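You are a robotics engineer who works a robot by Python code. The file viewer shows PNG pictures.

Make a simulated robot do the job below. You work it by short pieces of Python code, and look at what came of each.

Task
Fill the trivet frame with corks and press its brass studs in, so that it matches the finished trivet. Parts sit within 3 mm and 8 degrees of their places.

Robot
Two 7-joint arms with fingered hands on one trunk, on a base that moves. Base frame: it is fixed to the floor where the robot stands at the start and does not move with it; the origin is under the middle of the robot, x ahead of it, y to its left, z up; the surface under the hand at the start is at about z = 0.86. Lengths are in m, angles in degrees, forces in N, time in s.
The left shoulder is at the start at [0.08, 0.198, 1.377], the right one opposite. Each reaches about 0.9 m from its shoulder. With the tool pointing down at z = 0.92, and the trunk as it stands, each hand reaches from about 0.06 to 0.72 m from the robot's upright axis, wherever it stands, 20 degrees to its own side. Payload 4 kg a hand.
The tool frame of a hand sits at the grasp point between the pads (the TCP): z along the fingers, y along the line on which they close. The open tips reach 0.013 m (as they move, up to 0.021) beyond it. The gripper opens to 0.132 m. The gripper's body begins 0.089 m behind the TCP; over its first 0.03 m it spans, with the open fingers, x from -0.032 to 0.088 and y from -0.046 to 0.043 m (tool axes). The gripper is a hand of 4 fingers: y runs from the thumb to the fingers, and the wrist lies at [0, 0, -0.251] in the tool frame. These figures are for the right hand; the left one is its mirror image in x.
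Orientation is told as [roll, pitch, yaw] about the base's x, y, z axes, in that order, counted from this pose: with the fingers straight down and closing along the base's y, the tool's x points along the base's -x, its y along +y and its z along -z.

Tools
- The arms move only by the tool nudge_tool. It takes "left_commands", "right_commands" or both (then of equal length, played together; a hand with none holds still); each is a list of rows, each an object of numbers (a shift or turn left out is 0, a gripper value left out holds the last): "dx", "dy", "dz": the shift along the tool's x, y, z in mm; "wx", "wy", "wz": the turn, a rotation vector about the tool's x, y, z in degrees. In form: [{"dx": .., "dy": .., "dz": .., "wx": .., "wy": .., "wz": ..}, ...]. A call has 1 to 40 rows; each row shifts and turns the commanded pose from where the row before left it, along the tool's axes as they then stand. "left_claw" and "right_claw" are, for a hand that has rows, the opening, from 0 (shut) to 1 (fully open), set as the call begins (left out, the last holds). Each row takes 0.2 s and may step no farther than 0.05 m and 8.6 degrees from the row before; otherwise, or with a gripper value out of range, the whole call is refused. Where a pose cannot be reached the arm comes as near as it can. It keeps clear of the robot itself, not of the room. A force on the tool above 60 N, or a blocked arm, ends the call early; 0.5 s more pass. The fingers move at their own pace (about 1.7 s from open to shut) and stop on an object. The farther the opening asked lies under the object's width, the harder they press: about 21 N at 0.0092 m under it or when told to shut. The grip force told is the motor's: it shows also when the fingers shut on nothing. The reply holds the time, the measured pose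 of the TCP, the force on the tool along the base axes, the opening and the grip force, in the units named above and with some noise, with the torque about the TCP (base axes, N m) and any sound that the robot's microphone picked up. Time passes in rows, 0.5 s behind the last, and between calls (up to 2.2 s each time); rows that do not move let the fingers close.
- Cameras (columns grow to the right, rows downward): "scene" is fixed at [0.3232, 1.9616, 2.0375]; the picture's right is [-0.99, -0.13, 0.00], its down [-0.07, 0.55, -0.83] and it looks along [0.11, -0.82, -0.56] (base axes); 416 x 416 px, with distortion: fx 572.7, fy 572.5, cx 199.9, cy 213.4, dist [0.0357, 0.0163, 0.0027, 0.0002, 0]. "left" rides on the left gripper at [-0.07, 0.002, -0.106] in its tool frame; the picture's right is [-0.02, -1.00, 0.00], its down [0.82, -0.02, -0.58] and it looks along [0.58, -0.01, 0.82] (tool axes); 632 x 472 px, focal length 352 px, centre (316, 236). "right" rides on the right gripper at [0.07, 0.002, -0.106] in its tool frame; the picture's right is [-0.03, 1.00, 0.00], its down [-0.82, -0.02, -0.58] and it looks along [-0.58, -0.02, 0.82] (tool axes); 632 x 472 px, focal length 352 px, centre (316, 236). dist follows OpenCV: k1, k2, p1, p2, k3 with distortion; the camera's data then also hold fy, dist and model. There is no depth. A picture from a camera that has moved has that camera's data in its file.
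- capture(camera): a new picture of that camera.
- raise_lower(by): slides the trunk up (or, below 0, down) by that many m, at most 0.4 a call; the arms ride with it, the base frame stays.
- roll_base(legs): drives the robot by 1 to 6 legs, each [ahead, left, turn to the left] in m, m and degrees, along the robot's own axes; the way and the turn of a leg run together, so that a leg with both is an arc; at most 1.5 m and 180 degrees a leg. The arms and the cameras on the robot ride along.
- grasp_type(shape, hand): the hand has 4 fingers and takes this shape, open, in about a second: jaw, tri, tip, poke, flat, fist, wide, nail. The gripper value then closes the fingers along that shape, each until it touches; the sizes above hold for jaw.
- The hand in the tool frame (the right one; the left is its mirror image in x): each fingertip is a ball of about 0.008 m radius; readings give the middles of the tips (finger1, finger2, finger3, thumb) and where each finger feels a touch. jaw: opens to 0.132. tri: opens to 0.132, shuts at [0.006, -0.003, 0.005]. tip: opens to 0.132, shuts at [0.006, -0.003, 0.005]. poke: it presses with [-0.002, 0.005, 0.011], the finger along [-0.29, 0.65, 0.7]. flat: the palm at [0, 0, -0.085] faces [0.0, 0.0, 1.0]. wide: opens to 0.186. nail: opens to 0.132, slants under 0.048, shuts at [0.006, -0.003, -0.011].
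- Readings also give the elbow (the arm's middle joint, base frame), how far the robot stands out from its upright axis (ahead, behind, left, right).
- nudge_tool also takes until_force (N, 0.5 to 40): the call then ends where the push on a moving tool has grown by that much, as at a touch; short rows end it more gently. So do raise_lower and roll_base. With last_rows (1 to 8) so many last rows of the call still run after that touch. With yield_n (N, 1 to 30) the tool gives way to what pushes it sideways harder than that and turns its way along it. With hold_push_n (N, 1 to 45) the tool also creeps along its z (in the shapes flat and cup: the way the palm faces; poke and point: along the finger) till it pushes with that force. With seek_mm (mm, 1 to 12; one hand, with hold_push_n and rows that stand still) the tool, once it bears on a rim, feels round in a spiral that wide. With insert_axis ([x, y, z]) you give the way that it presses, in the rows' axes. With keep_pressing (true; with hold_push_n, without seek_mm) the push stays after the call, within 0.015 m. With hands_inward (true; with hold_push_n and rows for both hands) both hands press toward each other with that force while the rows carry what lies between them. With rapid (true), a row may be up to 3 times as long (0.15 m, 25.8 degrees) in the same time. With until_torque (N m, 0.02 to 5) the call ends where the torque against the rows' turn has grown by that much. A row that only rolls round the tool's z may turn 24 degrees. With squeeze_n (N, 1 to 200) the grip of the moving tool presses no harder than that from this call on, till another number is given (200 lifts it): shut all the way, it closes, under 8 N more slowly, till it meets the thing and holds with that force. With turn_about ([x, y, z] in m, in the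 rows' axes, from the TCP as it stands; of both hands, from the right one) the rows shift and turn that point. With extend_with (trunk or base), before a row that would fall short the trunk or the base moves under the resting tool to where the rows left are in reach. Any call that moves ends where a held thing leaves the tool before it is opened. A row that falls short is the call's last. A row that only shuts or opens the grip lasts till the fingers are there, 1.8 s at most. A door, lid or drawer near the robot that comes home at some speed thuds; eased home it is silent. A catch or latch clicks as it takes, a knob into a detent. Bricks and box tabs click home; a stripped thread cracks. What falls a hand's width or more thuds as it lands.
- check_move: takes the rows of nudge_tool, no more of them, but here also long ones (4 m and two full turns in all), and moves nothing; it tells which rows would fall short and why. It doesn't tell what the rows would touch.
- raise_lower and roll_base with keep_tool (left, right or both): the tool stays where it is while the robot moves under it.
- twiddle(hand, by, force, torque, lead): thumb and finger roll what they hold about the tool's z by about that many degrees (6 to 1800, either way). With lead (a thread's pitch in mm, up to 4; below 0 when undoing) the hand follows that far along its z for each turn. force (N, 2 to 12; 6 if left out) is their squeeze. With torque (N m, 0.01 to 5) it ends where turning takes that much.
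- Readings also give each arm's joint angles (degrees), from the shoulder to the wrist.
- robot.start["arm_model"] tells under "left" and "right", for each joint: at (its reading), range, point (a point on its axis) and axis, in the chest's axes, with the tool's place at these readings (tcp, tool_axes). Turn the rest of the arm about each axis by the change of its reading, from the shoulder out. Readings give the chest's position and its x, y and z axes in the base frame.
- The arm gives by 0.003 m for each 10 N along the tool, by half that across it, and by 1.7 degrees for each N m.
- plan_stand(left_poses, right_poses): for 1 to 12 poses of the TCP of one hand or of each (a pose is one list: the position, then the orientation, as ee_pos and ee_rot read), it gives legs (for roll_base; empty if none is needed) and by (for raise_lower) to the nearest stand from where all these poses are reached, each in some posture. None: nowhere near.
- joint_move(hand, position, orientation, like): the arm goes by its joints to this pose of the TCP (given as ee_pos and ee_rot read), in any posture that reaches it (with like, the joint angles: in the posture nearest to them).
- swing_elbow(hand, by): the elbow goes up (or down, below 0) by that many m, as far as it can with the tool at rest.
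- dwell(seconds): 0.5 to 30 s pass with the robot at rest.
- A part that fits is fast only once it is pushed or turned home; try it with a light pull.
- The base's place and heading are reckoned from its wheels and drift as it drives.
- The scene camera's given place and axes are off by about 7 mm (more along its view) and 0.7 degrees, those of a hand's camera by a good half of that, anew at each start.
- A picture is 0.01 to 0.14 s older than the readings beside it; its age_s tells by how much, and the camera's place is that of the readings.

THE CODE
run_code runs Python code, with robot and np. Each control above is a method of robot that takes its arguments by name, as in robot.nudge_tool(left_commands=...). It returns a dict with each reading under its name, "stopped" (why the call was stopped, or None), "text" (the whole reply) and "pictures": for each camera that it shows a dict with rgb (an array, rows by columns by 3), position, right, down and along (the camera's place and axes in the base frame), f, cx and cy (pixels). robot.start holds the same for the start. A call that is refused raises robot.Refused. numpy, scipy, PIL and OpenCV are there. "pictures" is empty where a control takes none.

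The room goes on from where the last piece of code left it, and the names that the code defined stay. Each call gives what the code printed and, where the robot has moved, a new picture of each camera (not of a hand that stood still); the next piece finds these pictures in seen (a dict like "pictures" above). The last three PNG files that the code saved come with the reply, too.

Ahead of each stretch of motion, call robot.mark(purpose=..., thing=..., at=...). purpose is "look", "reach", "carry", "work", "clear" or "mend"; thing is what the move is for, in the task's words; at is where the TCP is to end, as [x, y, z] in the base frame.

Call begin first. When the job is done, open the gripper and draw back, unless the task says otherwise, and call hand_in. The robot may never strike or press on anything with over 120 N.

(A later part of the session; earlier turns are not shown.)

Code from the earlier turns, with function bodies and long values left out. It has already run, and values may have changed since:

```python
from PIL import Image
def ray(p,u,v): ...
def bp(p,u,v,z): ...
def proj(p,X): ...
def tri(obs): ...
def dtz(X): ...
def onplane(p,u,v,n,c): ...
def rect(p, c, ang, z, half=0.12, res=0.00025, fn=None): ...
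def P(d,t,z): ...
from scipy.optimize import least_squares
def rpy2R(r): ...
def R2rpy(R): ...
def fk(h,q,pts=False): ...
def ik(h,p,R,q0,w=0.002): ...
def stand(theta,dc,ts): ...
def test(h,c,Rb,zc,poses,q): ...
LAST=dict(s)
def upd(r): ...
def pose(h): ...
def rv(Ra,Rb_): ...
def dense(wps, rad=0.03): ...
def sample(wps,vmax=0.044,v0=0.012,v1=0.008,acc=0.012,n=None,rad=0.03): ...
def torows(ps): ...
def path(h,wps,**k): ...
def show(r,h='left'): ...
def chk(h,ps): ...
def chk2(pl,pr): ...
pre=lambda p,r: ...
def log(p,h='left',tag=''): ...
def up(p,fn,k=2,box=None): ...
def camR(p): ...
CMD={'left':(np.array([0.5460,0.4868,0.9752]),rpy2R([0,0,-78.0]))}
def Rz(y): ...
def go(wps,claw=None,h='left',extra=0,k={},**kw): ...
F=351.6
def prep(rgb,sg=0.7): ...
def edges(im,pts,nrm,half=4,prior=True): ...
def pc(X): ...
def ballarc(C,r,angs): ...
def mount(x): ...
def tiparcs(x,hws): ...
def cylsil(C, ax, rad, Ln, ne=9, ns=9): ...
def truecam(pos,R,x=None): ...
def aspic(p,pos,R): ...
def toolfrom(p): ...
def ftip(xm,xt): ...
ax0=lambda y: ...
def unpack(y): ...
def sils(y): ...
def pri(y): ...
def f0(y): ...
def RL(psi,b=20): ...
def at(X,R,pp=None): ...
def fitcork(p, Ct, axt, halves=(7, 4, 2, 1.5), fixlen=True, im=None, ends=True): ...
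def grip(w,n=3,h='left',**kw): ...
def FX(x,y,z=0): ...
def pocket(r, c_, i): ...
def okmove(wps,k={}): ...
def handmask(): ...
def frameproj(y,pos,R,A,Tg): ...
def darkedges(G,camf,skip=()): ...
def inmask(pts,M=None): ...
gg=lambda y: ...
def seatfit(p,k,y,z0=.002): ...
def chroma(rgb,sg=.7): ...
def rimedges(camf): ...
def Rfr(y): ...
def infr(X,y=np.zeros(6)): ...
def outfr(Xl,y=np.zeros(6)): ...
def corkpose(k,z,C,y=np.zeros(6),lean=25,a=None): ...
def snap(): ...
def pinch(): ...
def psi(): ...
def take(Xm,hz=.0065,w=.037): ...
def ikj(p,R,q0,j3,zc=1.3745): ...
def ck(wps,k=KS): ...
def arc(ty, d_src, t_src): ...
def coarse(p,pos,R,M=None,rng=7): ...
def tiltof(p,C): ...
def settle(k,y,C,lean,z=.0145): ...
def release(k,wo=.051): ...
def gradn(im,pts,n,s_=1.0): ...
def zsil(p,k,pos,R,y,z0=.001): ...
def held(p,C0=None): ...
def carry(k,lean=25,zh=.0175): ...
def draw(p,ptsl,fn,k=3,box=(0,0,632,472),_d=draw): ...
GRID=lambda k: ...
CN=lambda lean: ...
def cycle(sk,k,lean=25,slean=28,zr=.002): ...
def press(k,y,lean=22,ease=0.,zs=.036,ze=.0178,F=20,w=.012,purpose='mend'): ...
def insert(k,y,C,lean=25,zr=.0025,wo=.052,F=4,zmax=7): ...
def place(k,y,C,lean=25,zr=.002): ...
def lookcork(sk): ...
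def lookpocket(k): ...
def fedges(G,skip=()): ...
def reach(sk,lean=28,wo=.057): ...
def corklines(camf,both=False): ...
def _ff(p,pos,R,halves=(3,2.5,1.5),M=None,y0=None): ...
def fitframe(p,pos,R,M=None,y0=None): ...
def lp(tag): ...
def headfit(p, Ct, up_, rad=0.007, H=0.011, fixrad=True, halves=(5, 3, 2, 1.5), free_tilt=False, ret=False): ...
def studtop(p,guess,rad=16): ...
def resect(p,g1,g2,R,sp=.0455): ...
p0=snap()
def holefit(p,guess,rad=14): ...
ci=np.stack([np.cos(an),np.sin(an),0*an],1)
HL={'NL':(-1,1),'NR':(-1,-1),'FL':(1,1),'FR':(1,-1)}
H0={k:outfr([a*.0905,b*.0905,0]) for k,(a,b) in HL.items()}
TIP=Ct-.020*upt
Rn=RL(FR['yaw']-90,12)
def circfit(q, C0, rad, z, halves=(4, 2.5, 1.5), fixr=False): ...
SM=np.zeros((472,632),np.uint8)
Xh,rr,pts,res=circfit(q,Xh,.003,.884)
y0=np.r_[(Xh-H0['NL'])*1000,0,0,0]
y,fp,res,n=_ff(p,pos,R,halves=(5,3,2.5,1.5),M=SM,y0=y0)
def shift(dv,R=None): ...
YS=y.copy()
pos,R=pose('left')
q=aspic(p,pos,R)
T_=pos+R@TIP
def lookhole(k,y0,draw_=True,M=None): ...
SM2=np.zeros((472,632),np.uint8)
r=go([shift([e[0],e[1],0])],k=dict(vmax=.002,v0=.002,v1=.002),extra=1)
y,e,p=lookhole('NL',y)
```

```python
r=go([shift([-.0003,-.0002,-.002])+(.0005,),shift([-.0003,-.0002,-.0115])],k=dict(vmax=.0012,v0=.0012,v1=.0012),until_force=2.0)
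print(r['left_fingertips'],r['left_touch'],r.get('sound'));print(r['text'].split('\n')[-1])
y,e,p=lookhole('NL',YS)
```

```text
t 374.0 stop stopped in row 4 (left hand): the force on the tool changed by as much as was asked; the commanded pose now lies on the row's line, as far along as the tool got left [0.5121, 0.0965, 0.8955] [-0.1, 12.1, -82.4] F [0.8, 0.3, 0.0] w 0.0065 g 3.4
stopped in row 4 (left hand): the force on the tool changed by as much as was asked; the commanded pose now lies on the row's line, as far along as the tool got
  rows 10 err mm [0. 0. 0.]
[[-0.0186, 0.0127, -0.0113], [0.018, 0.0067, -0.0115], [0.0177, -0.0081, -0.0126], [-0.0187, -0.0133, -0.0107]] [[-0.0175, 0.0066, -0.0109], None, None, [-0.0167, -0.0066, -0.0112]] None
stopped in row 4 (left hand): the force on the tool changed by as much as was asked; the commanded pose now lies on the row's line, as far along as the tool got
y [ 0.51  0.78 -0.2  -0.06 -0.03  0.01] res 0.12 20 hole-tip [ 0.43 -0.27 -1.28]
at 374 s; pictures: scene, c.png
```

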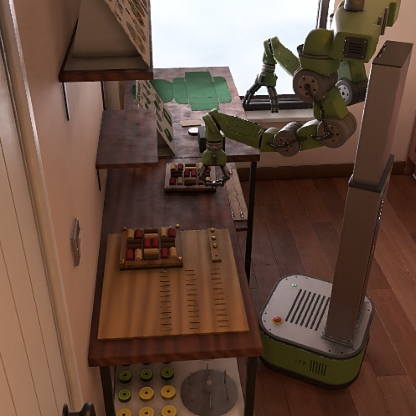

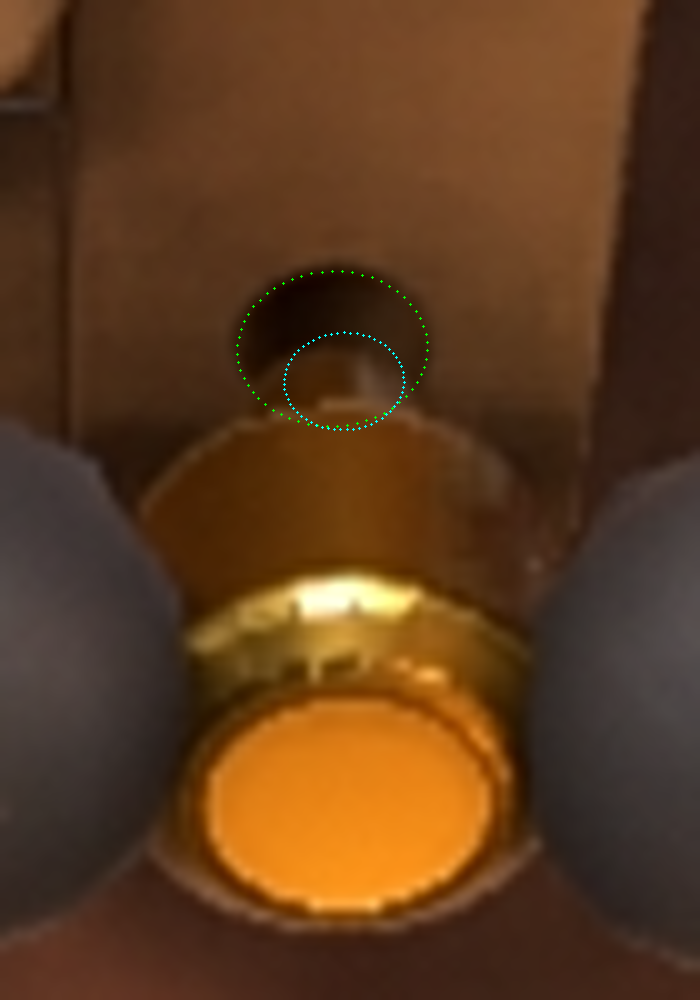

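```python
def avgsnap(n=4):
    ps=[snap() for _ in range(n)];p=dict(ps[0]);p['rgb']=np.mean([a['rgb'].astype(float) for a in ps],0);return p
def enh(p,fn,box,k=12,gain=None):
    im=np.asarray(p['rgb'],float)[box[1]:box[3],box[0]:box[2]];g=np.sqrt(im/255);lo,hi=np.percentile(g,.5),np.percentile(g,90);g=np.clip((g-lo)/(hi-lo),0,1)
    Image.fromarray((g*255).astype(np.uint8)).resize((im.shape[1]*k,im.shape[0]*k),Image.BICUBIC).save(fn)
pa=avgsnap(5);enh(pa,'c.png',(305,152,353,192),20)
def discfit(p,c0,a0=14.5,b0=10.8):
    im=prep(p['rgb'],.5);an=np.linspace(0,2*np.pi,72,endpoint=False);v=np.r_[c0,a0,b0,0]
    def el(v):
        x,y=v[2]*np.cos(an),v[3]*np.sin(an);return np.stack([v[0]+x-v[4]*y,v[1]+y+v[4]*x],1)
    for h in(2,1.25,1.):
        pts=el(v);tg=np.roll(pts,-1,0)-np.roll(pts,1,0);n=np.stack([tg[:,1],-tg[:,0]],1);n/=np.linalg.norm(n,axis=1)[:,None]
        e,g_=edges(im,pts,n,h);r_=least_squares(lambda v:((el(v)-e)*n).sum(1),v,loss='soft_l1',f_scale=.2);v=r_.x
    return v.round(2),np.degrees(np.arccos(v[3]/v[2])).round(1),np.median(abs(r_.fun)).round(2)
print(discfit(p0,[330.1,215.2]));print(discfit(pa,[329.5,215.]))
print(np.round(pa['rgb'][155:182,328].T))
print(np.round(p0['rgb'][168:182,330].T))
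```

```text
(array([330.01, 215.27,  14.66,  10.93,  -0.02]), np.float64(41.8), np.float64(0.06))
(array([329.1 , 215.1 ,  14.05,  10.4 ,  -0.  ]), np.float64(42.2), np.float64(0.08))
[[ 98.  98.  97.  94.  94.  90.  61.  31.  28.  28.  30.  31.  33.  34.  43.  61.  64.  65.  67.  80. 117.  96.  99. 100. 102. 101. 102.]
 [ 58.  59.  58.  55.  56.  56.  33.  10.  11.  13.  14.  15.  17.  16.  21.  35.  33.  34.  34.  44.  78.  52.  53.  54.  56.  55.  56.]
 [ 31.  31.  30.  28.  30.  32.  14.   0.   0.   3.   4.   4.   5.   3.   3.  12.   8.   6.   4.  11.  41.  12.  10.   9.  10.   9.   9.]]
[[56 55 56 52 48 49 50 61 58 61 63 67 69 72]
 [34 34 36 33 30 29 29 38 34 36 36 39 39 42]
 [18 17 19 15 13 12  8 12  5  5  5  7  7  8]]
at 374 s; pictures: c.png
```

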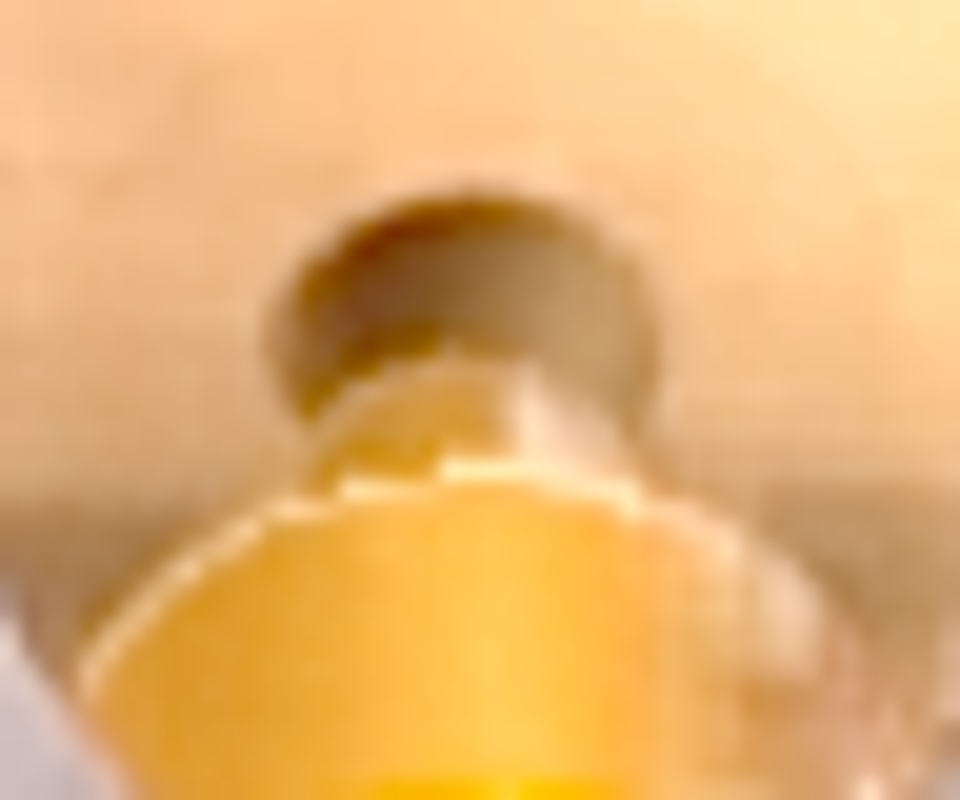

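```python
ex=-CMD['left'][1][:,0].copy();ex[2]=0;ex/=np.linalg.norm(ex);print('toward camera',ex)
r=go([shift(ex*.0018+[.00015,0,.0003])],k=dict(vmax=.002,v0=.002,v1=.002),extra=1)
pa=avgsnap(3);enh(pa,'d.png',(305,152,353,192),20);print(discfit(pa,[329.5,215.]));print(np.round(pa['rgb'][155:182,328,0]))
```

```text
toward camera [ 0.1319 -0.9913  0.    ]
t 374.9 stop None left [0.5114, 0.0952, 0.8959] [-0.1, 12.1, -82.4] F [0.0, 0.4, -0.5] w 0.0066 g 3.3
  rows 2 err mm [-1.1  0.5  0.1]
(array([328.6 , 215.2 ,  14.08,  10.43,   0.02]), np.float64(42.2), np.float64(0.08))
[100. 101.  99.  99.  96.  96.  93.  92.  92.  89.  81.  39.  21.  22.  33.  64.  64.  63.  65.  77. 117. 101. 100. 102. 104. 104. 104.]
at 375 s; pictures: scene, d.png
```

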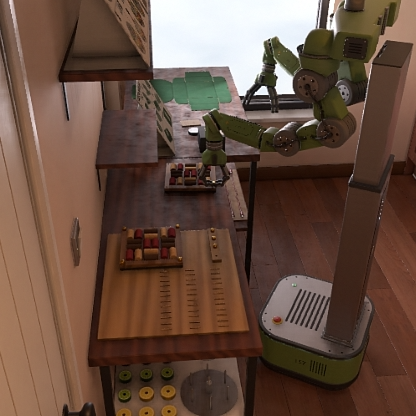

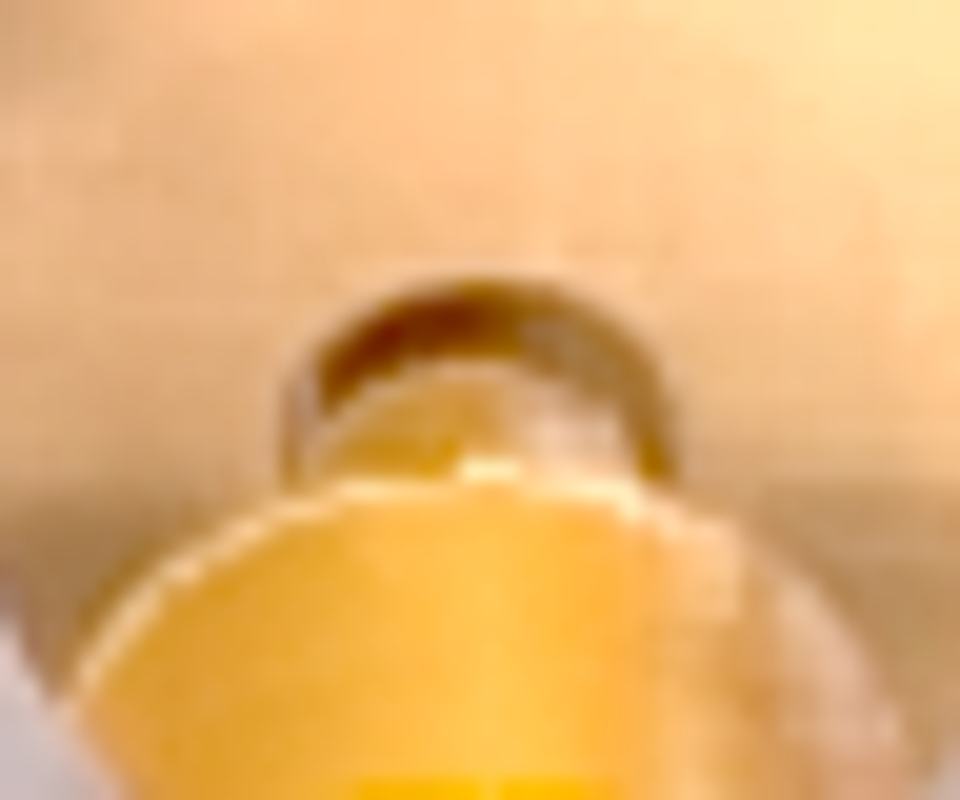

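```python
r=go([shift([-.0001,0,-.010])],k=dict(vmax=.001,v0=.001,v1=.001),until_force=2.5)
print(r['left_fingertips'],r['left_touch'])
pa=avgsnap(3);enh(pa,'d.png',(295,152,365,235),12);print(discfit(pa,[329.5,215.]));print(np.round(pa['rgb'][155:182,328,0]))
```

```text
t 378.3 stop None left [0.5123, 0.0949, 0.8866] [-0.1, 12.0, -82.4] F [-0.4, -0.4, 2.0] w 0.0065 g 3.1
  rows 11 err mm [-0.1  0.2  0.8]
[[-0.0186, 0.0127, -0.0113], [0.018, 0.0067, -0.0115], [0.0177, -0.0081, -0.0126], [-0.0187, -0.0133, -0.0107]] [[-0.0169, 0.0066, -0.0111], None, None, [-0.0174, -0.0069, -0.0099]]
(array([329.19, 215.69,  14.13,  10.23,  -0.01]), np.float64(43.6), np.float64(0.07))
[101. 100. 100. 100. 100. 100. 100. 100.  98.  97.  96.  96.  93.  92.  90.  87.  84.  80.  78.  76.  83.  79.  82.  82.  86.  87.  88.]
at 378 s; pictures: scene, left, d.png
```

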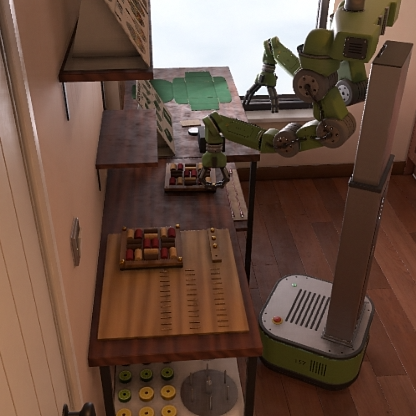

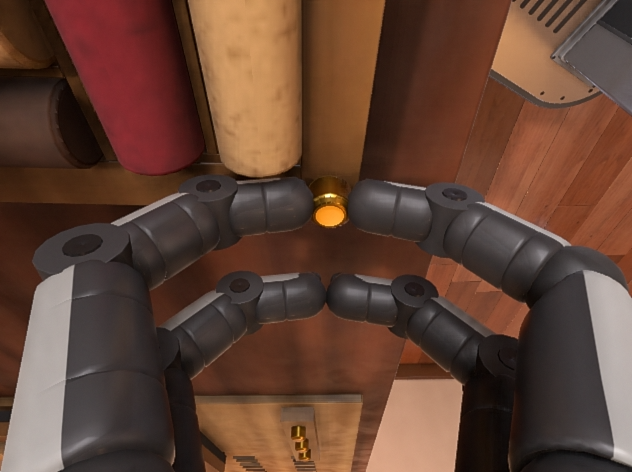

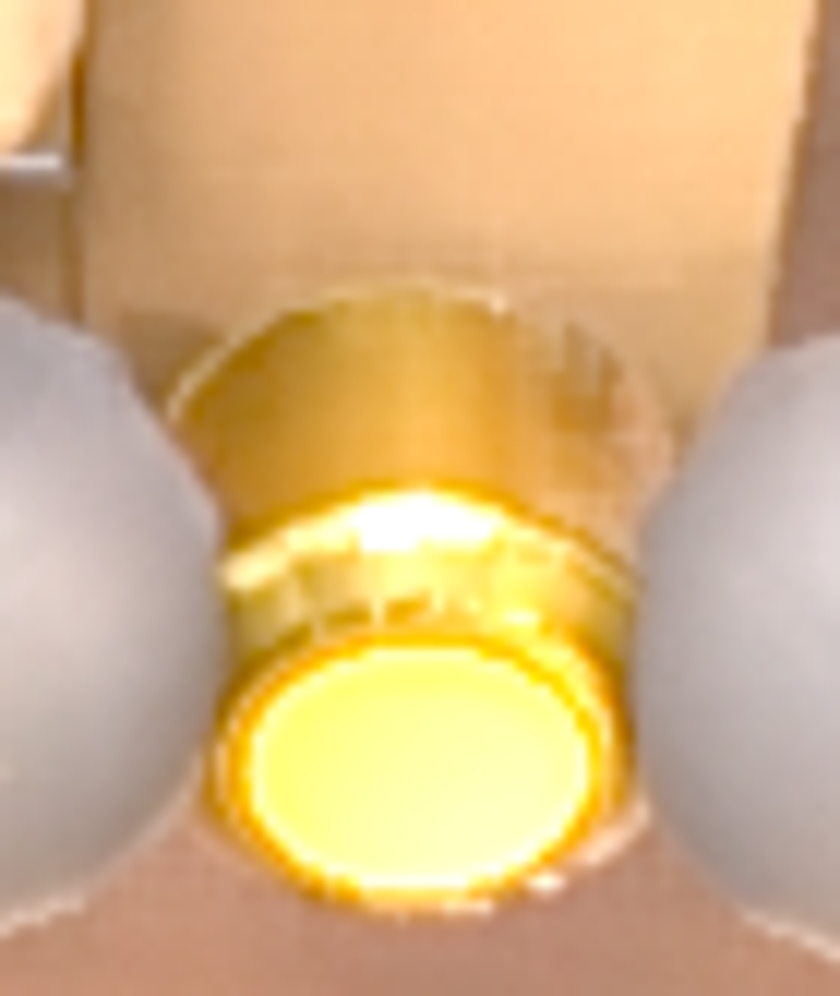

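```python
pos,R=pose('left');q=aspic(pa,pos,R)
SM3=np.zeros((472,632),np.uint8);SM3[:172]=1;SM3[:225,:110]=1
y,fp,res,n=_ff(pa,pos,R,halves=(4,2.5,1.5),M=SM3,y0=YS);print(y,res,n)
Xh_=outfr([-.09045,.09045,0],y)
def overhole(q,c,Xh):
    o,d=ray(q,c[0],c[1]);s=((Xh-o)[:2]@d[:2])/(d[:2]@d[:2]);X=o+s*d;return (X-Xh)*1000
print('top over hole',overhole(q,(329.19,215.69),Xh_))
# near bottom edge of the head
for H_ in(0,.001,.002):
    print(H_,proj(q,Xh_+[0,0,H_]+.007*ci).min(0),proj(q,Xh_+[0,0,H_]+.00675*ci).min(0))
for H_ in(.010,.011,.012):
    u_=proj(q,Xh_+[0,0,H_]+.007*ci);print(H_,proj(q,Xh_+[0,0,H_]))
draw(dict(rgb=pa['rgb'].astype(np.uint8)),[fp,proj(q,Xh_+.007*ci)],'c.png',4,(0,100,400,240))
print(LAST['text'])
```

```text
[ 0.3449  0.086   0.0608 -0.0465 -0.0187  0.0027] 0.07682134444815661 18
top over hole [ 0.1448  0.0305 12.1689]
0 [307.0475 171.4544] [307.8301 172.1196]
0.001 [306.974  173.4618] [307.7613 174.1278]
0.002 [306.8995 175.4949] [307.6917 176.1617]
0.01 [[329.5422 210.6644]]
0.011 [[329.6096 212.9572]]
0.012 [[329.6779 215.2797]]
time: 378.3
left_ee_pos: [0.5123, 0.0949, 0.8866]
left_ee_rot: [-0.1, 12.0, -82.4]
left_ft_force: [-0.4, -0.4, 2.0]
left_moment: [-0.03, -0.01, 0.01]
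left_width: 0.0065
left_gripper_force: 3.1
left_shape: nail
left_fingertips: [[-0.0186, 0.0127, -0.0113], [0.018, 0.0067, -0.0115], [0.0177, -0.0081, -0.0126], [-0.0187, -0.0133, -0.0107]]
left_touch: [[-0.0169, 0.0066, -0.0111], -, -, [-0.0174, -0.0069, -0.0099]]
left_joint angles: [-8.0, -32.2, 81.9, 44.0, 33.5, -124.6, 75.7]
left_elbow: [0.2433, 0.1763, 1.1496]
right_ee_pos: [0.3618, -0.4078, 1.0185]
right_ee_rot: [0.0, -18.2, 61.6]
right_ft_force: [0.5, -0.2, -0.9]
right_moment: [-0.01, -0.01, 0.01]
right_width: 0.132
right_gripper_force: 0.1
right_shape: jaw
right_fingertips: [[0.0177, 0.0739, 0.0047], [-0.0175, 0.0743, 0.0041], [-0.0182, -0.0731, 0.0045], [0.0184, -0.0739, 0.0048]]
right_joint angles: [31.9, -25.8, 96.4, 37.1, 137.1, 149.5, -76.2]
right_elbow: [0.1273, -0.2441, 1.1962]
left joints allow a turn about the tool's z of: [270.0, -100.0]
trunk travel left (down, up): [-0.782, 0.058]
robot x, y, heading: [0.049, 0.0389, -18.0]
stands out: [0.522, 0.275, 0.275, 0.466]
chest position: [0.0504, 0.039, 1.3729]
chest axes: [[0.9528, -0.3035, -0.0014], [0.3035, 0.9528, 0.0006], [0.0011, -0.001, 1.0]]
stops so far: 4
at 378 s; pictures: c.png
```

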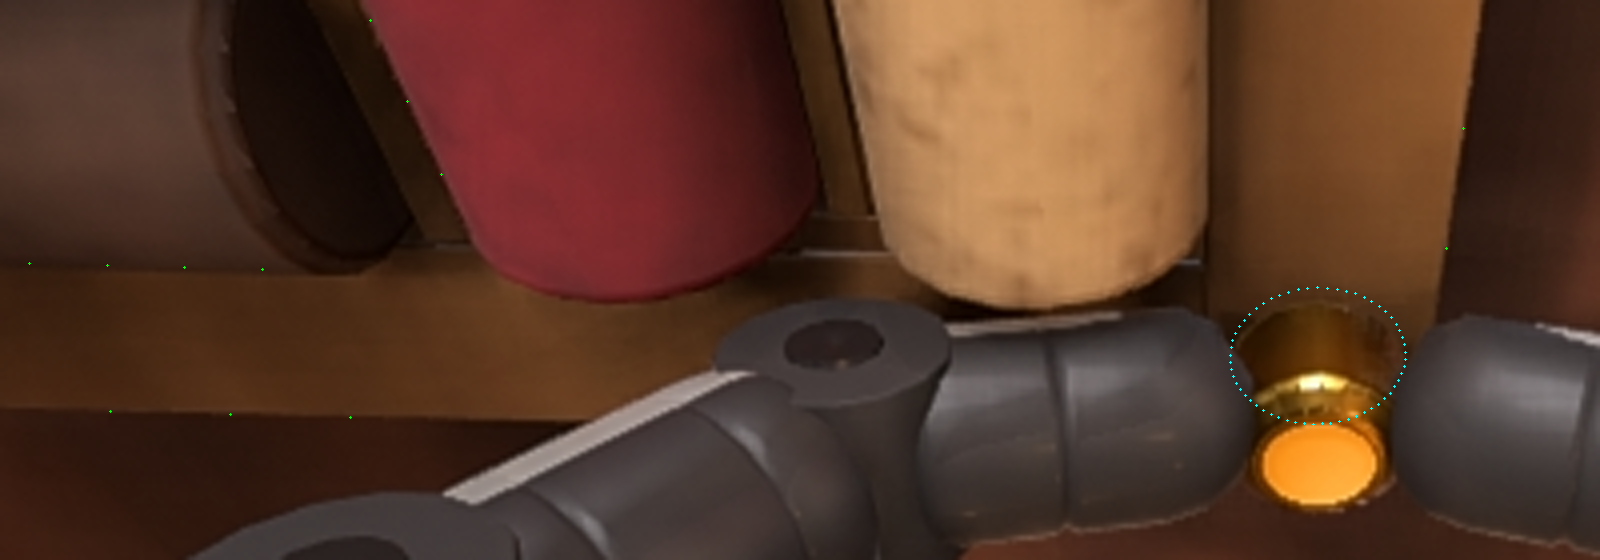

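```python
XH={'NL':Xh_.copy()}
PN=np.array([-.018,0,-.0125])+np.array([0,0,.004])
Xp=XH['NL']+[0,0,.0122+.0046+.003]
robot.mark(purpose='work',thing='brass stud',at=at(Xp,Rn,PN)[0].tolist())
def gorows(wps,lead=0,tail=0,claw=None,k={},**kw):
    ps=sample([CMD['left']]+list(wps),**k);rows=[dict(dx=0.)]*lead+torows(ps)+[dict(dx=0.)]*tail
    a=dict(left_commands=rows)
    if claw is not None:a['left_claw']=claw/.132
    r=upd(robot.nudge_tool(**a,**kw));show(r);CMD['left']=ps[-1]
    if r['stopped']:CMD['left']=(pose('left')[0],ps[-1][1])
    print('  rows',len(rows),'tips',r['left_fingertips'],'touch',r.get('left_touch'),[l for l in r['text'].split('\n') if 'sound' in l or 'heard' in l or 'click' in l or 'mean' in l and 'left' in l]);return r
print((at(Xp,Rn,PN)[0]-CMD['left'][0])*1000)
r=gorows([shift([0,0,.008])+(.003,),at(Xp,Rn,PN)],lead=2,claw=.019,k=dict(vmax=.008,v0=.005,v1=.004))
p=snap();enh(p,'d.png',(280,130,380,240),8)
```

```text
[-0.3963  1.1545 13.4192]
t 380.4 stop None left [0.5094, 0.0961, 0.9] [0.0, 12.0, -82.4] F [-0.2, 0.3, 0.5] w 0.0193 g 0.1
  rows 4 tips [[-0.0183, 0.0167, -0.0103], [0.0184, 0.0167, -0.0114], [0.0181, -0.0174, -0.0107], [-0.0182, -0.0182, -0.0113]] touch None []
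at 380 s; pictures: scene, left, d.png
```

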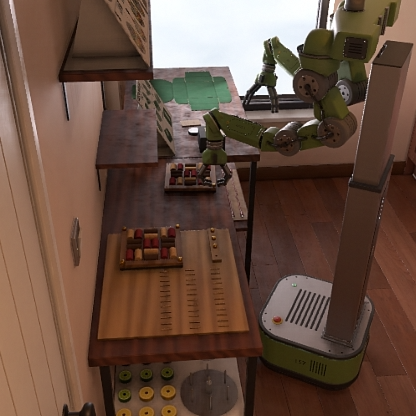

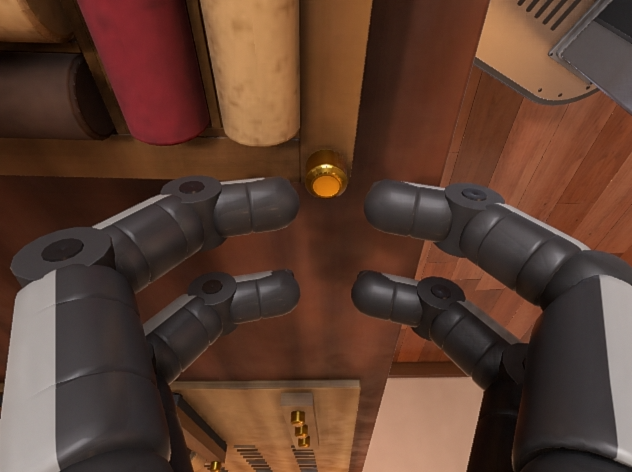

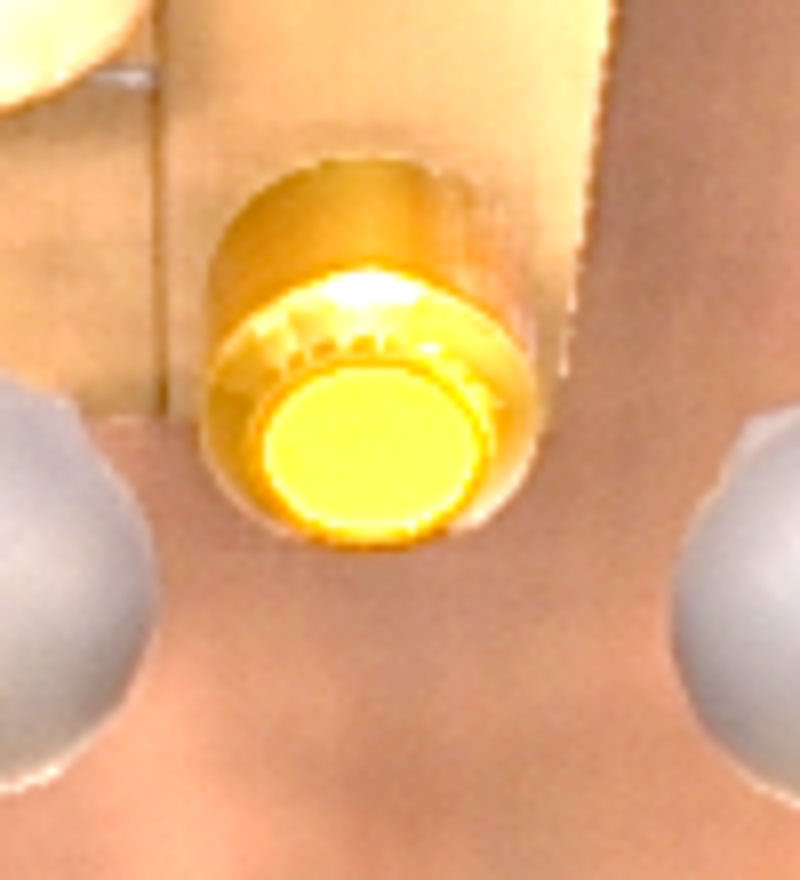

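```python
SM4=np.zeros((472,632),np.uint8);SM4[:176]=1;SM4[:232,:105]=1;SM4[:200,:150]=1;SM4[130:200,300:352]=0
def lookstud(k,y0,c0,M=None,a0=13.,b0=10.,show_=False):
    p=avgsnap(2);pos,R=pose('left');q=aspic(p,pos,R);a,b=HL[k]
    y,fp,res,n=_ff(p,pos,R,halves=(4,2.5,1.5),M=SM4 if M is None else M,y0=y0);Xh=outfr([a*.09045,b*.09045,0],y)
    if c0 is None:c0=proj(q,Xh+[0,0,.0113])[0]
    v,ang,rs=discfit(p,c0,a0,b0);ov=overhole(q,v[:2],Xh);top=Xh+ov/1000
    print('y',y.round(2),round(res,2),n,'disc',v,ang,rs,'top over hole',ov.round(2),'disc r mm',(v[2]/F*((top-q['position'])@q['along'])*1000).round(2))
    if show_:draw(dict(rgb=p['rgb'].astype(np.uint8)),[fp,proj(q,Xh+.007*ci),proj(q,top+.0044*ci)],'c.png',3,(0,0,480,260))
    return y,top,p
y,top,p=lookstud('NL',YS,(326.5,186.5),show_=True)
pos,R=pose('left');print('top - PN',(top-(pos+R@PN))*1000, (pos-CMD['left'][0])*1000)
```

```text
y [-1.4   0.3   0.78 -0.02 -0.02  0.01] 0.1 21 disc [325.61 186.14  13.1   10.42   0.04] 37.3 0.07 top over hole [ 0.13  0.03 12.58] disc r mm 4.16
top - PN [ 0.9379 -0.0373 -7.2723] [-2.5911  0.2297  0.7808]
at 380 s; pictures: c.png
```

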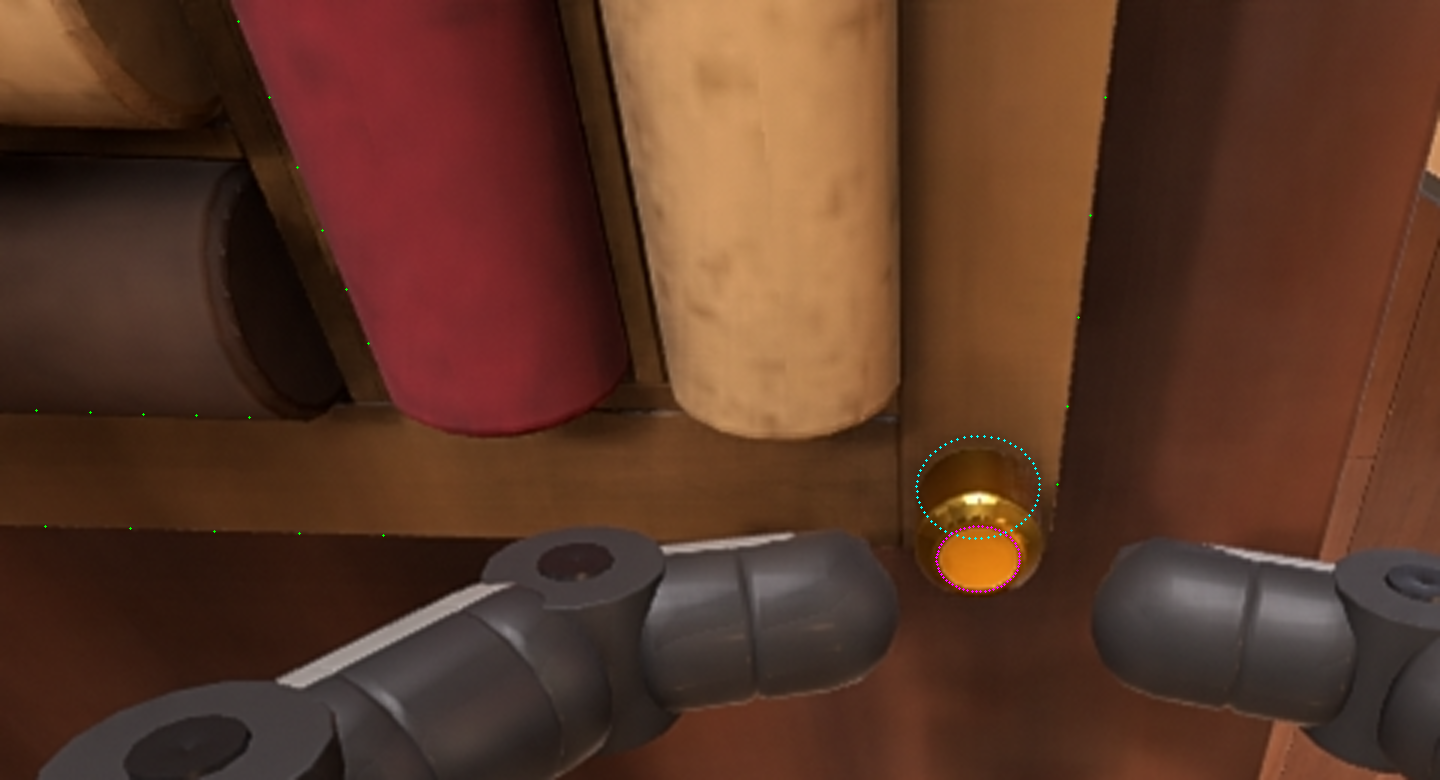

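```python
r=gorows([shift([.0005,0,-.002])+(.001,),shift([.0005,0,-.016])],lead=3,claw=0.,k=dict(vmax=.0015,v0=.0015,v1=.0015),until_force=15)
print(r['text'])
p=snap();up(p,'a.png',2)
```

```text
t 383.9 stop stopped in row 12 (left hand): the force on the tool changed by as much as was asked; the commanded pose now lies on the row's line, as far along as the tool got left [0.5131, 0.0966, 0.8947] [0.0, 11.7, -82.5] F [0.5, 0.6, 4.3] w 0.0 g 20.9
  rows 14 tips [[-0.0181, 0.0035, -0.0116], [0.0178, 0.0049, -0.0115], [0.0175, -0.0053, -0.0109], [-0.0174, -0.0062, -0.0122]] touch None ['heard: snap']
time: 383.9
left_ee_pos: [0.5131, 0.0966, 0.8947]
left_ee_rot: [0.0, 11.7, -82.5]
left_ft_force: [0.5, 0.6, 4.3]
left_moment: [-0.1, -0.02, -0.01]
left_width: 0.0
left_gripper_force: 20.9
left_shape: nail
left_fingertips: [[-0.0181, 0.0035, -0.0116], [0.0178, 0.0049, -0.0115], [0.0175, -0.0053, -0.0109], [-0.0174, -0.0062, -0.0122]]
left_joint angles: [-7.7, -33.0, 83.6, 44.0, 34.3, -125.7, 75.9]
left_elbow: [0.2382, 0.1774, 1.1539]
right_ee_pos: [0.3624, -0.4078, 1.0183]
right_ee_rot: [0.0, -18.2, 61.7]
right_ft_force: [0.2, 0.4, 0.0]
right_moment: [0.02, 0.03, 0.02]
right_width: 0.132
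right_gripper_force: 0.1
right_shape: jaw
right_fingertips: [[0.0177, 0.0739, 0.0047], [-0.0175, 0.0743, 0.0041], [-0.0182, -0.0731, 0.0045], [0.0184, -0.0739, 0.0048]]
right_joint angles: [31.9, -25.7, 96.3, 37.1, 137.1, 149.5, -76.2]
right_elbow: [0.1273, -0.2441, 1.1962]
left joints allow a turn about the tool's z of: [270.0, -100.0]
trunk travel left (down, up): [-0.783, 0.057]
robot x, y, heading: [0.0491, 0.0389, -18.0]
stands out: [0.522, 0.275, 0.275, 0.466]
chest position: [0.0506, 0.0389, 1.3728]
chest axes: [[0.9528, -0.3035, -0.0015], [0.3035, 0.9528, 0.0006], [0.0013, -0.001, 1.0]]
heard: snap
stops so far: 4
stopped in row 12 (left hand): the force on the tool changed by as much as was asked; the commanded pose now lies on the row's line, as far along as the tool got
at 384 s; pictures: scene, left, a.png
```

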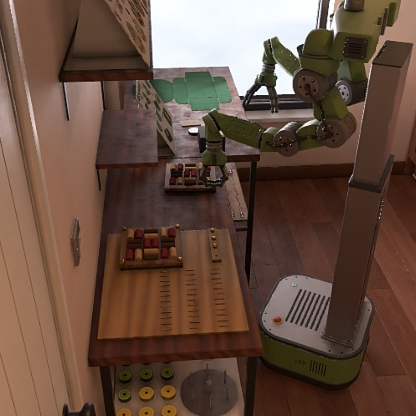

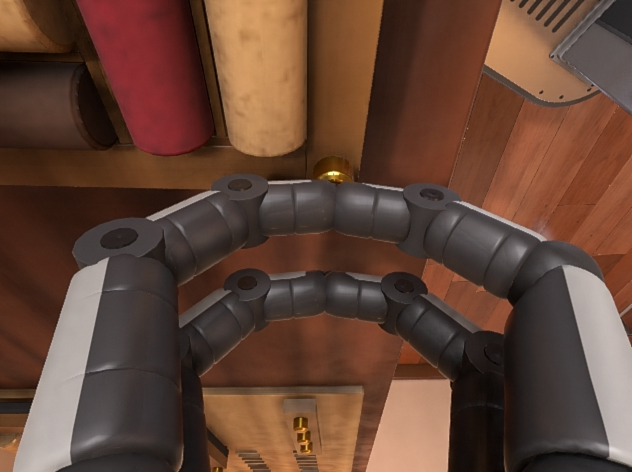

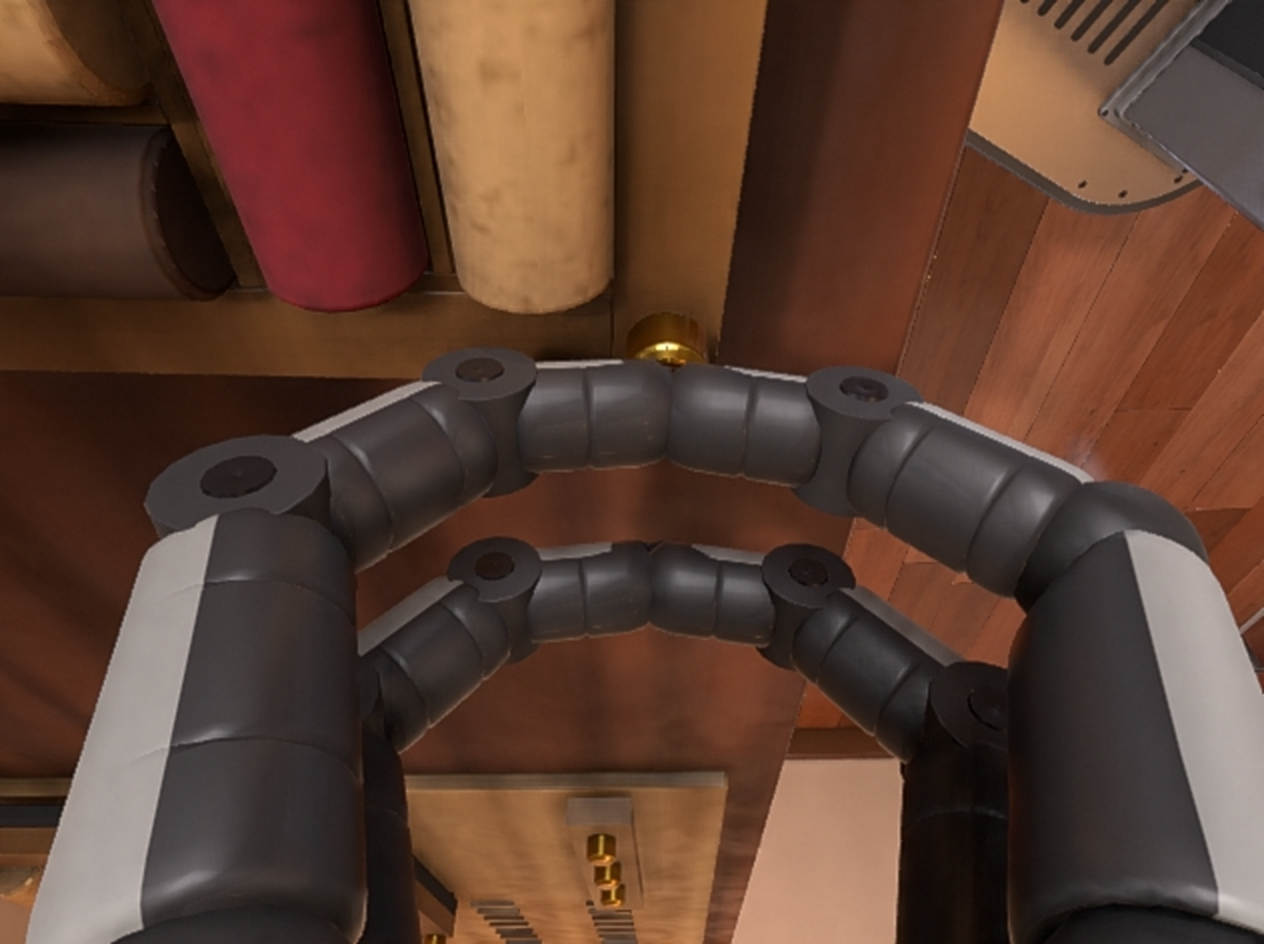

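```python
r=gorows([shift([-.0005,-.001,.002])],lead=0,tail=2,claw=.021,k=dict(vmax=.003,v0=.003,v1=.003))
y,top,p=lookstud('NL',YS,None,show_=True)
pos,R=pose('left');print('top in tool',R.T@(top-pos)*1000,'pick was',[-16.0,-.33,-12.9])
```

```text
t 385.0 stop None left [0.5101, 0.0966, 0.8961] [-0.2, 11.8, -82.5] F [-0.2, 0.1, -0.4] w 0.0194 g 0.1
  rows 3 tips [[-0.0178, 0.0183, -0.0105], [0.0177, 0.0176, -0.0108], [0.018, -0.0181, -0.0106], [-0.0177, -0.0182, -0.0111]] touch None ['left_mean force: [-0.16, 0.2, 0.23]']
y [-1.31  0.96  0.51 -0.01 -0.03  0.01] 0.14 21 disc [327.85 191.31  13.3   10.47   0.01] 38.1 0.1 top over hole [ 0.03  0.01 11.27] disc r mm 4.17
top in tool [-18.9914   0.2356  -3.58  ] pick was [-16.0, -0.33, -12.9]
at 385 s; pictures: scene, left, c.png
```

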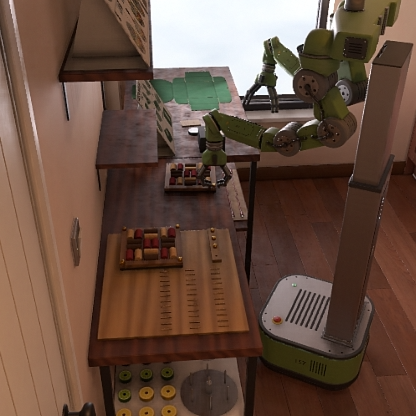

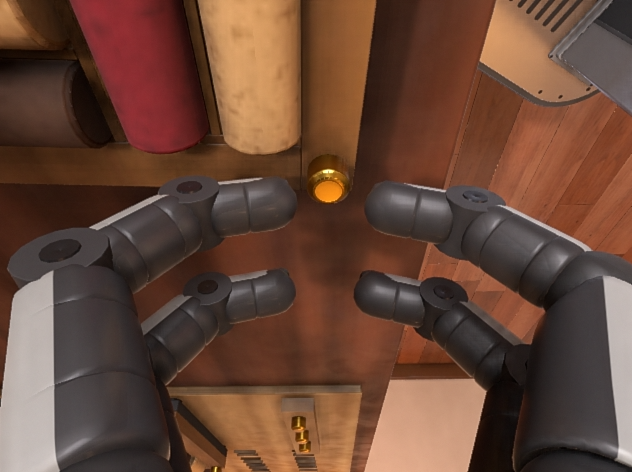

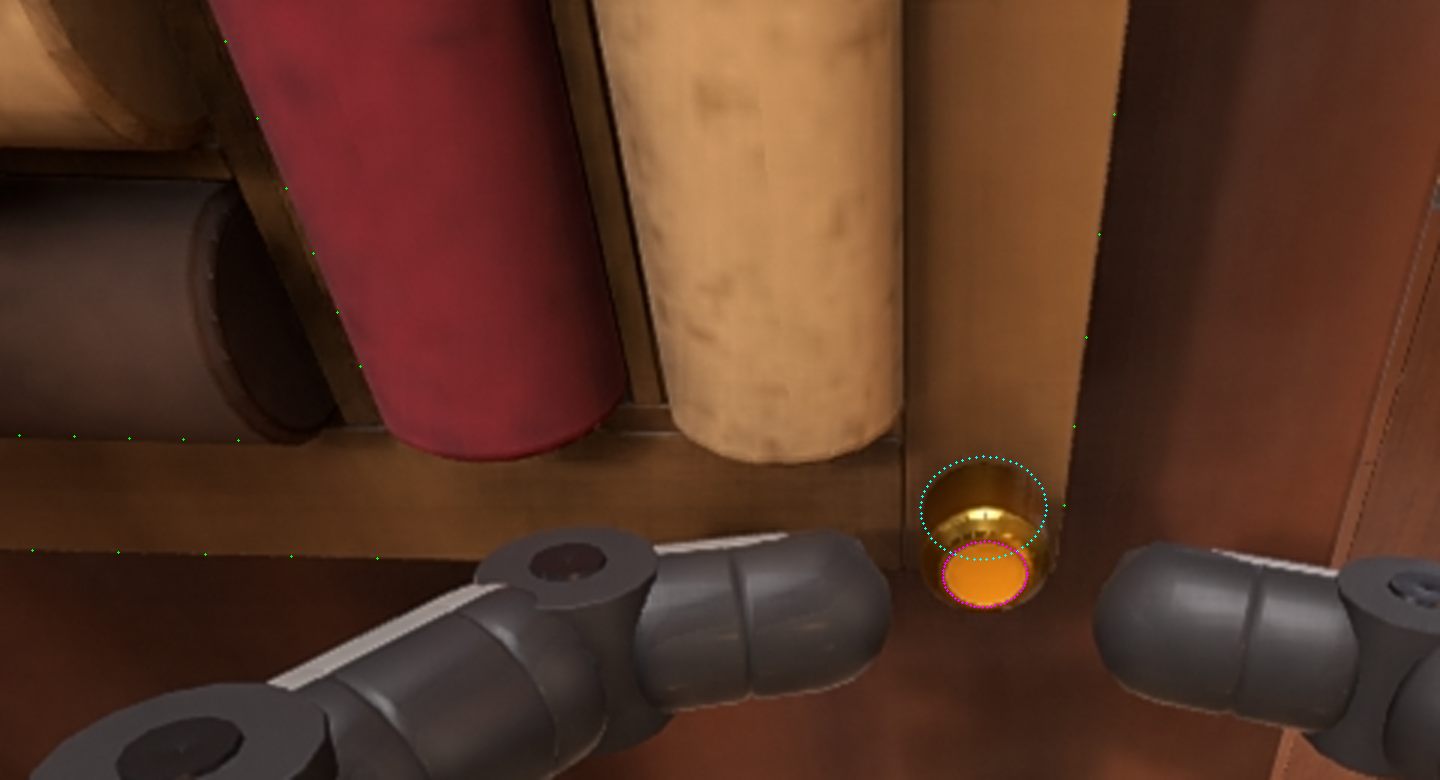

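```python
GT=np.array([-.0162,-.0002,-.0124])
dv=top-(pos+R@GT);print(dv*1000)
r=gorows([shift([dv[0],dv[1],-.002])+(.002,),shift(dv)],k=dict(vmax=.003,v0=.003,v1=.002),until_force=3)
p=avgsnap(1);print(discfit(p,studtop(p,(329,213))[0]))
r=grip(.005,2);print(r.get('left_touch'))
p1=avgsnap(1);print(discfit(p1,studtop(p1,(329,213))[0]))
r=gorows([shift([0,0,.0022])],tail=2,k=dict(vmax=.0008,v0=.0008,v1=.0008),until_force=3)
p2=avgsnap(1);print(discfit(p2,studtop(p2,(329,211))[0]))
y,top,p=lookstud('NL',YS,None,M=SM3,a0=14,b0=10.3,show_=True)
```

```text
[ 0.5226 -0.8677 -9.2059]
t 386.3 stop None left [0.5124, 0.0936, 0.887] [-0.2, 11.8, -82.5] F [-0.5, 0.5, 0.1] w 0.0207 g 0.0
  rows 4 tips [[-0.0178, 0.0183, -0.0105], [0.0189, 0.0186, -0.0115], [0.018, -0.0181, -0.0106], [-0.0177, -0.0182, -0.0111]] touch None []
(array([332.68, 214.76,  13.82,  10.22,  -0.01]), np.float64(42.3), np.float64(0.06))
t 387.8 stop None left [0.512, 0.0937, 0.8873] [-0.1, 11.8, -82.5] F [0.1, -0.6, 0.7] w 0.0068 g 4.2
  tips [[-0.0185, 0.0118, -0.0107], [0.0187, 0.0057, -0.0138], [0.0183, -0.0073, -0.014], [-0.0177, -0.0135, -0.0113]]
[[-0.0185, 0.0058, -0.0094], None, None, [-0.0168, -0.0075, -0.01]]
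(array([331.41, 213.95,  13.99,  10.13,  -0.02]), np.float64(43.6), np.float64(0.08))
t 389.1 stop None left [0.5121, 0.0943, 0.8869] [-0.2, 11.8, -82.5] F [0.3, -1.2, -0.6] w 0.007 g 3.9
  rows 5 tips [[-0.0185, 0.0118, -0.0107], [0.0184, 0.0076, -0.0119], [0.0178, -0.0074, -0.0134], [-0.0191, -0.0129, -0.011]] touch [[-0.0169, 0.0065, -0.0091], None, None, [-0.0183, -0.007, -0.0096]] ['left_mean force: [1.18, -0.46, -0.04]']
(array([331.06, 212.39,  13.9 ,  10.19,  -0.01]), np.float64(42.9), np.float64(0.07))
y [-0.48  0.35 -0.86 -0.06 -0.04 -0.  ] 0.13 19 disc [331.07 212.4   13.9   10.2   -0.01] 42.8 0.07 top over hole [-0.04 -0.01 11.08] disc r mm 4.21
at 389 s; pictures: scene, left, c.png
```

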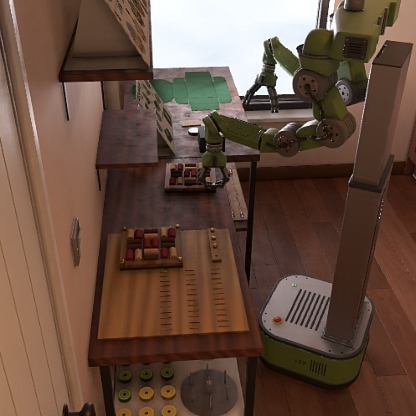

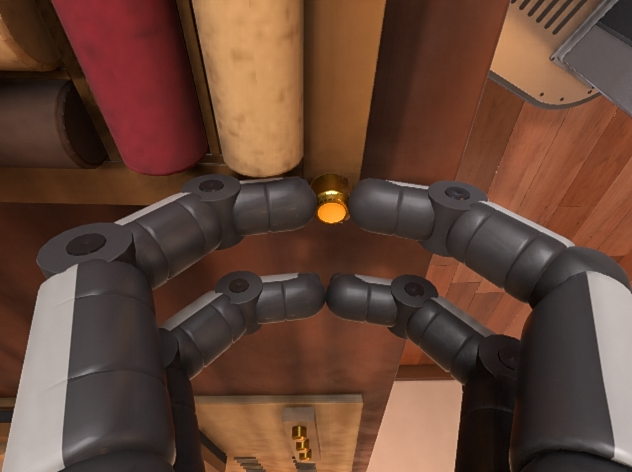

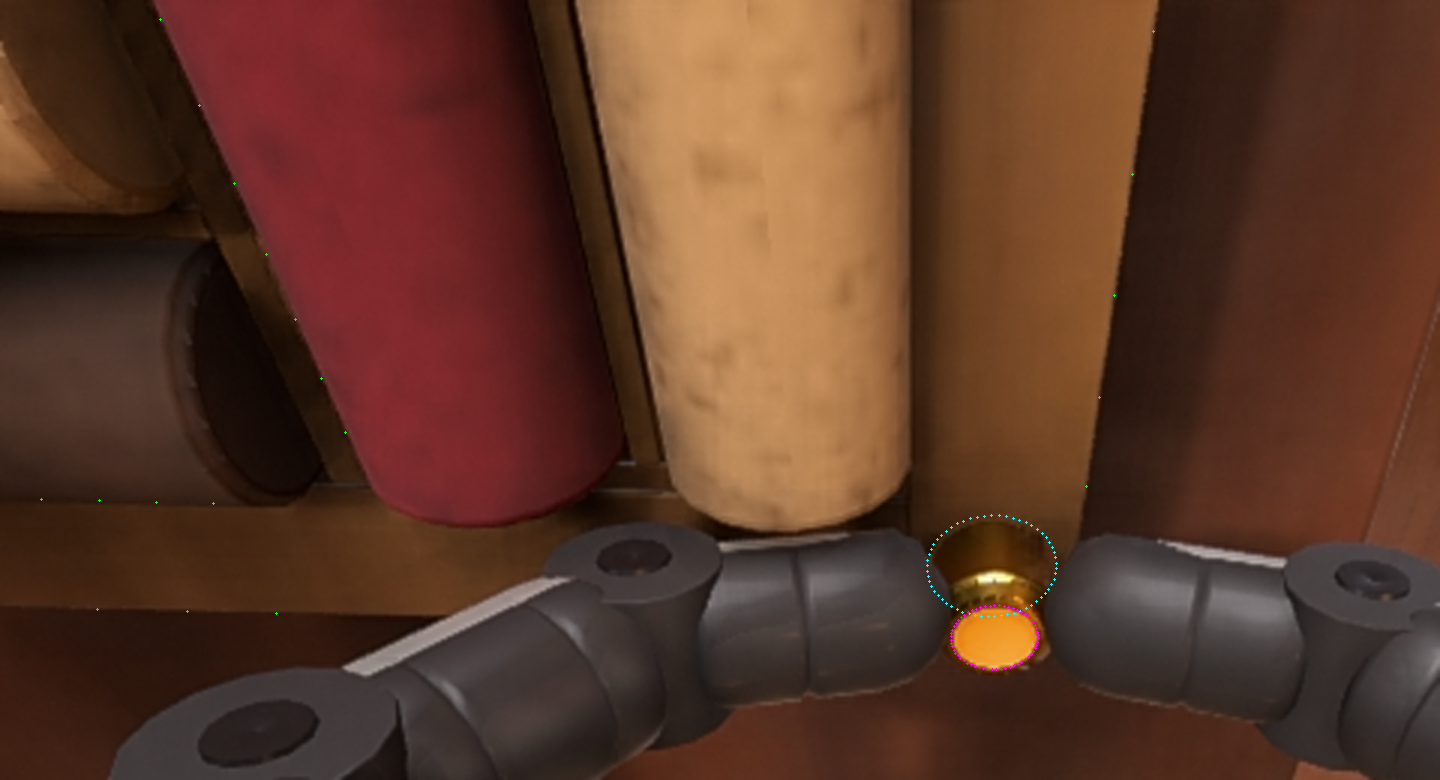

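```python
r=gorows([shift([0,0,.004])],tail=2,k=dict(vmax=.001,v0=.001,v1=.001),until_force=3)
y,top,p=lookstud('NL',YS,None,M=SM3,a0=14,b0=10.3,show_=True)
```

```text
t 390.8 stop None left [0.5113, 0.0948, 0.8916] [-0.2, 11.8, -82.4] F [1.8, -0.4, -0.8] w 0.0057 g 1.7
  rows 6 tips [[-0.0178, 0.0118, -0.0106], [0.0172, 0.0093, -0.0111], [0.0182, -0.0099, -0.0104], [-0.0198, -0.0122, -0.011]] touch [[-0.0167, 0.0062, -0.0032], None, None, [-0.018, -0.0065, -0.0026]] ['left_mean force: [1.25, -1.05, -1.24]']
y [-0.78  0.76 -0.33  0.   -0.   -0.01] 0.09 19 disc [329.7  202.76  13.65  10.14  -0.01] 42.0 0.08 top over hole [-0.07 -0.01 11.12] disc r mm 4.24
at 391 s; pictures: scene, left, c.png
```

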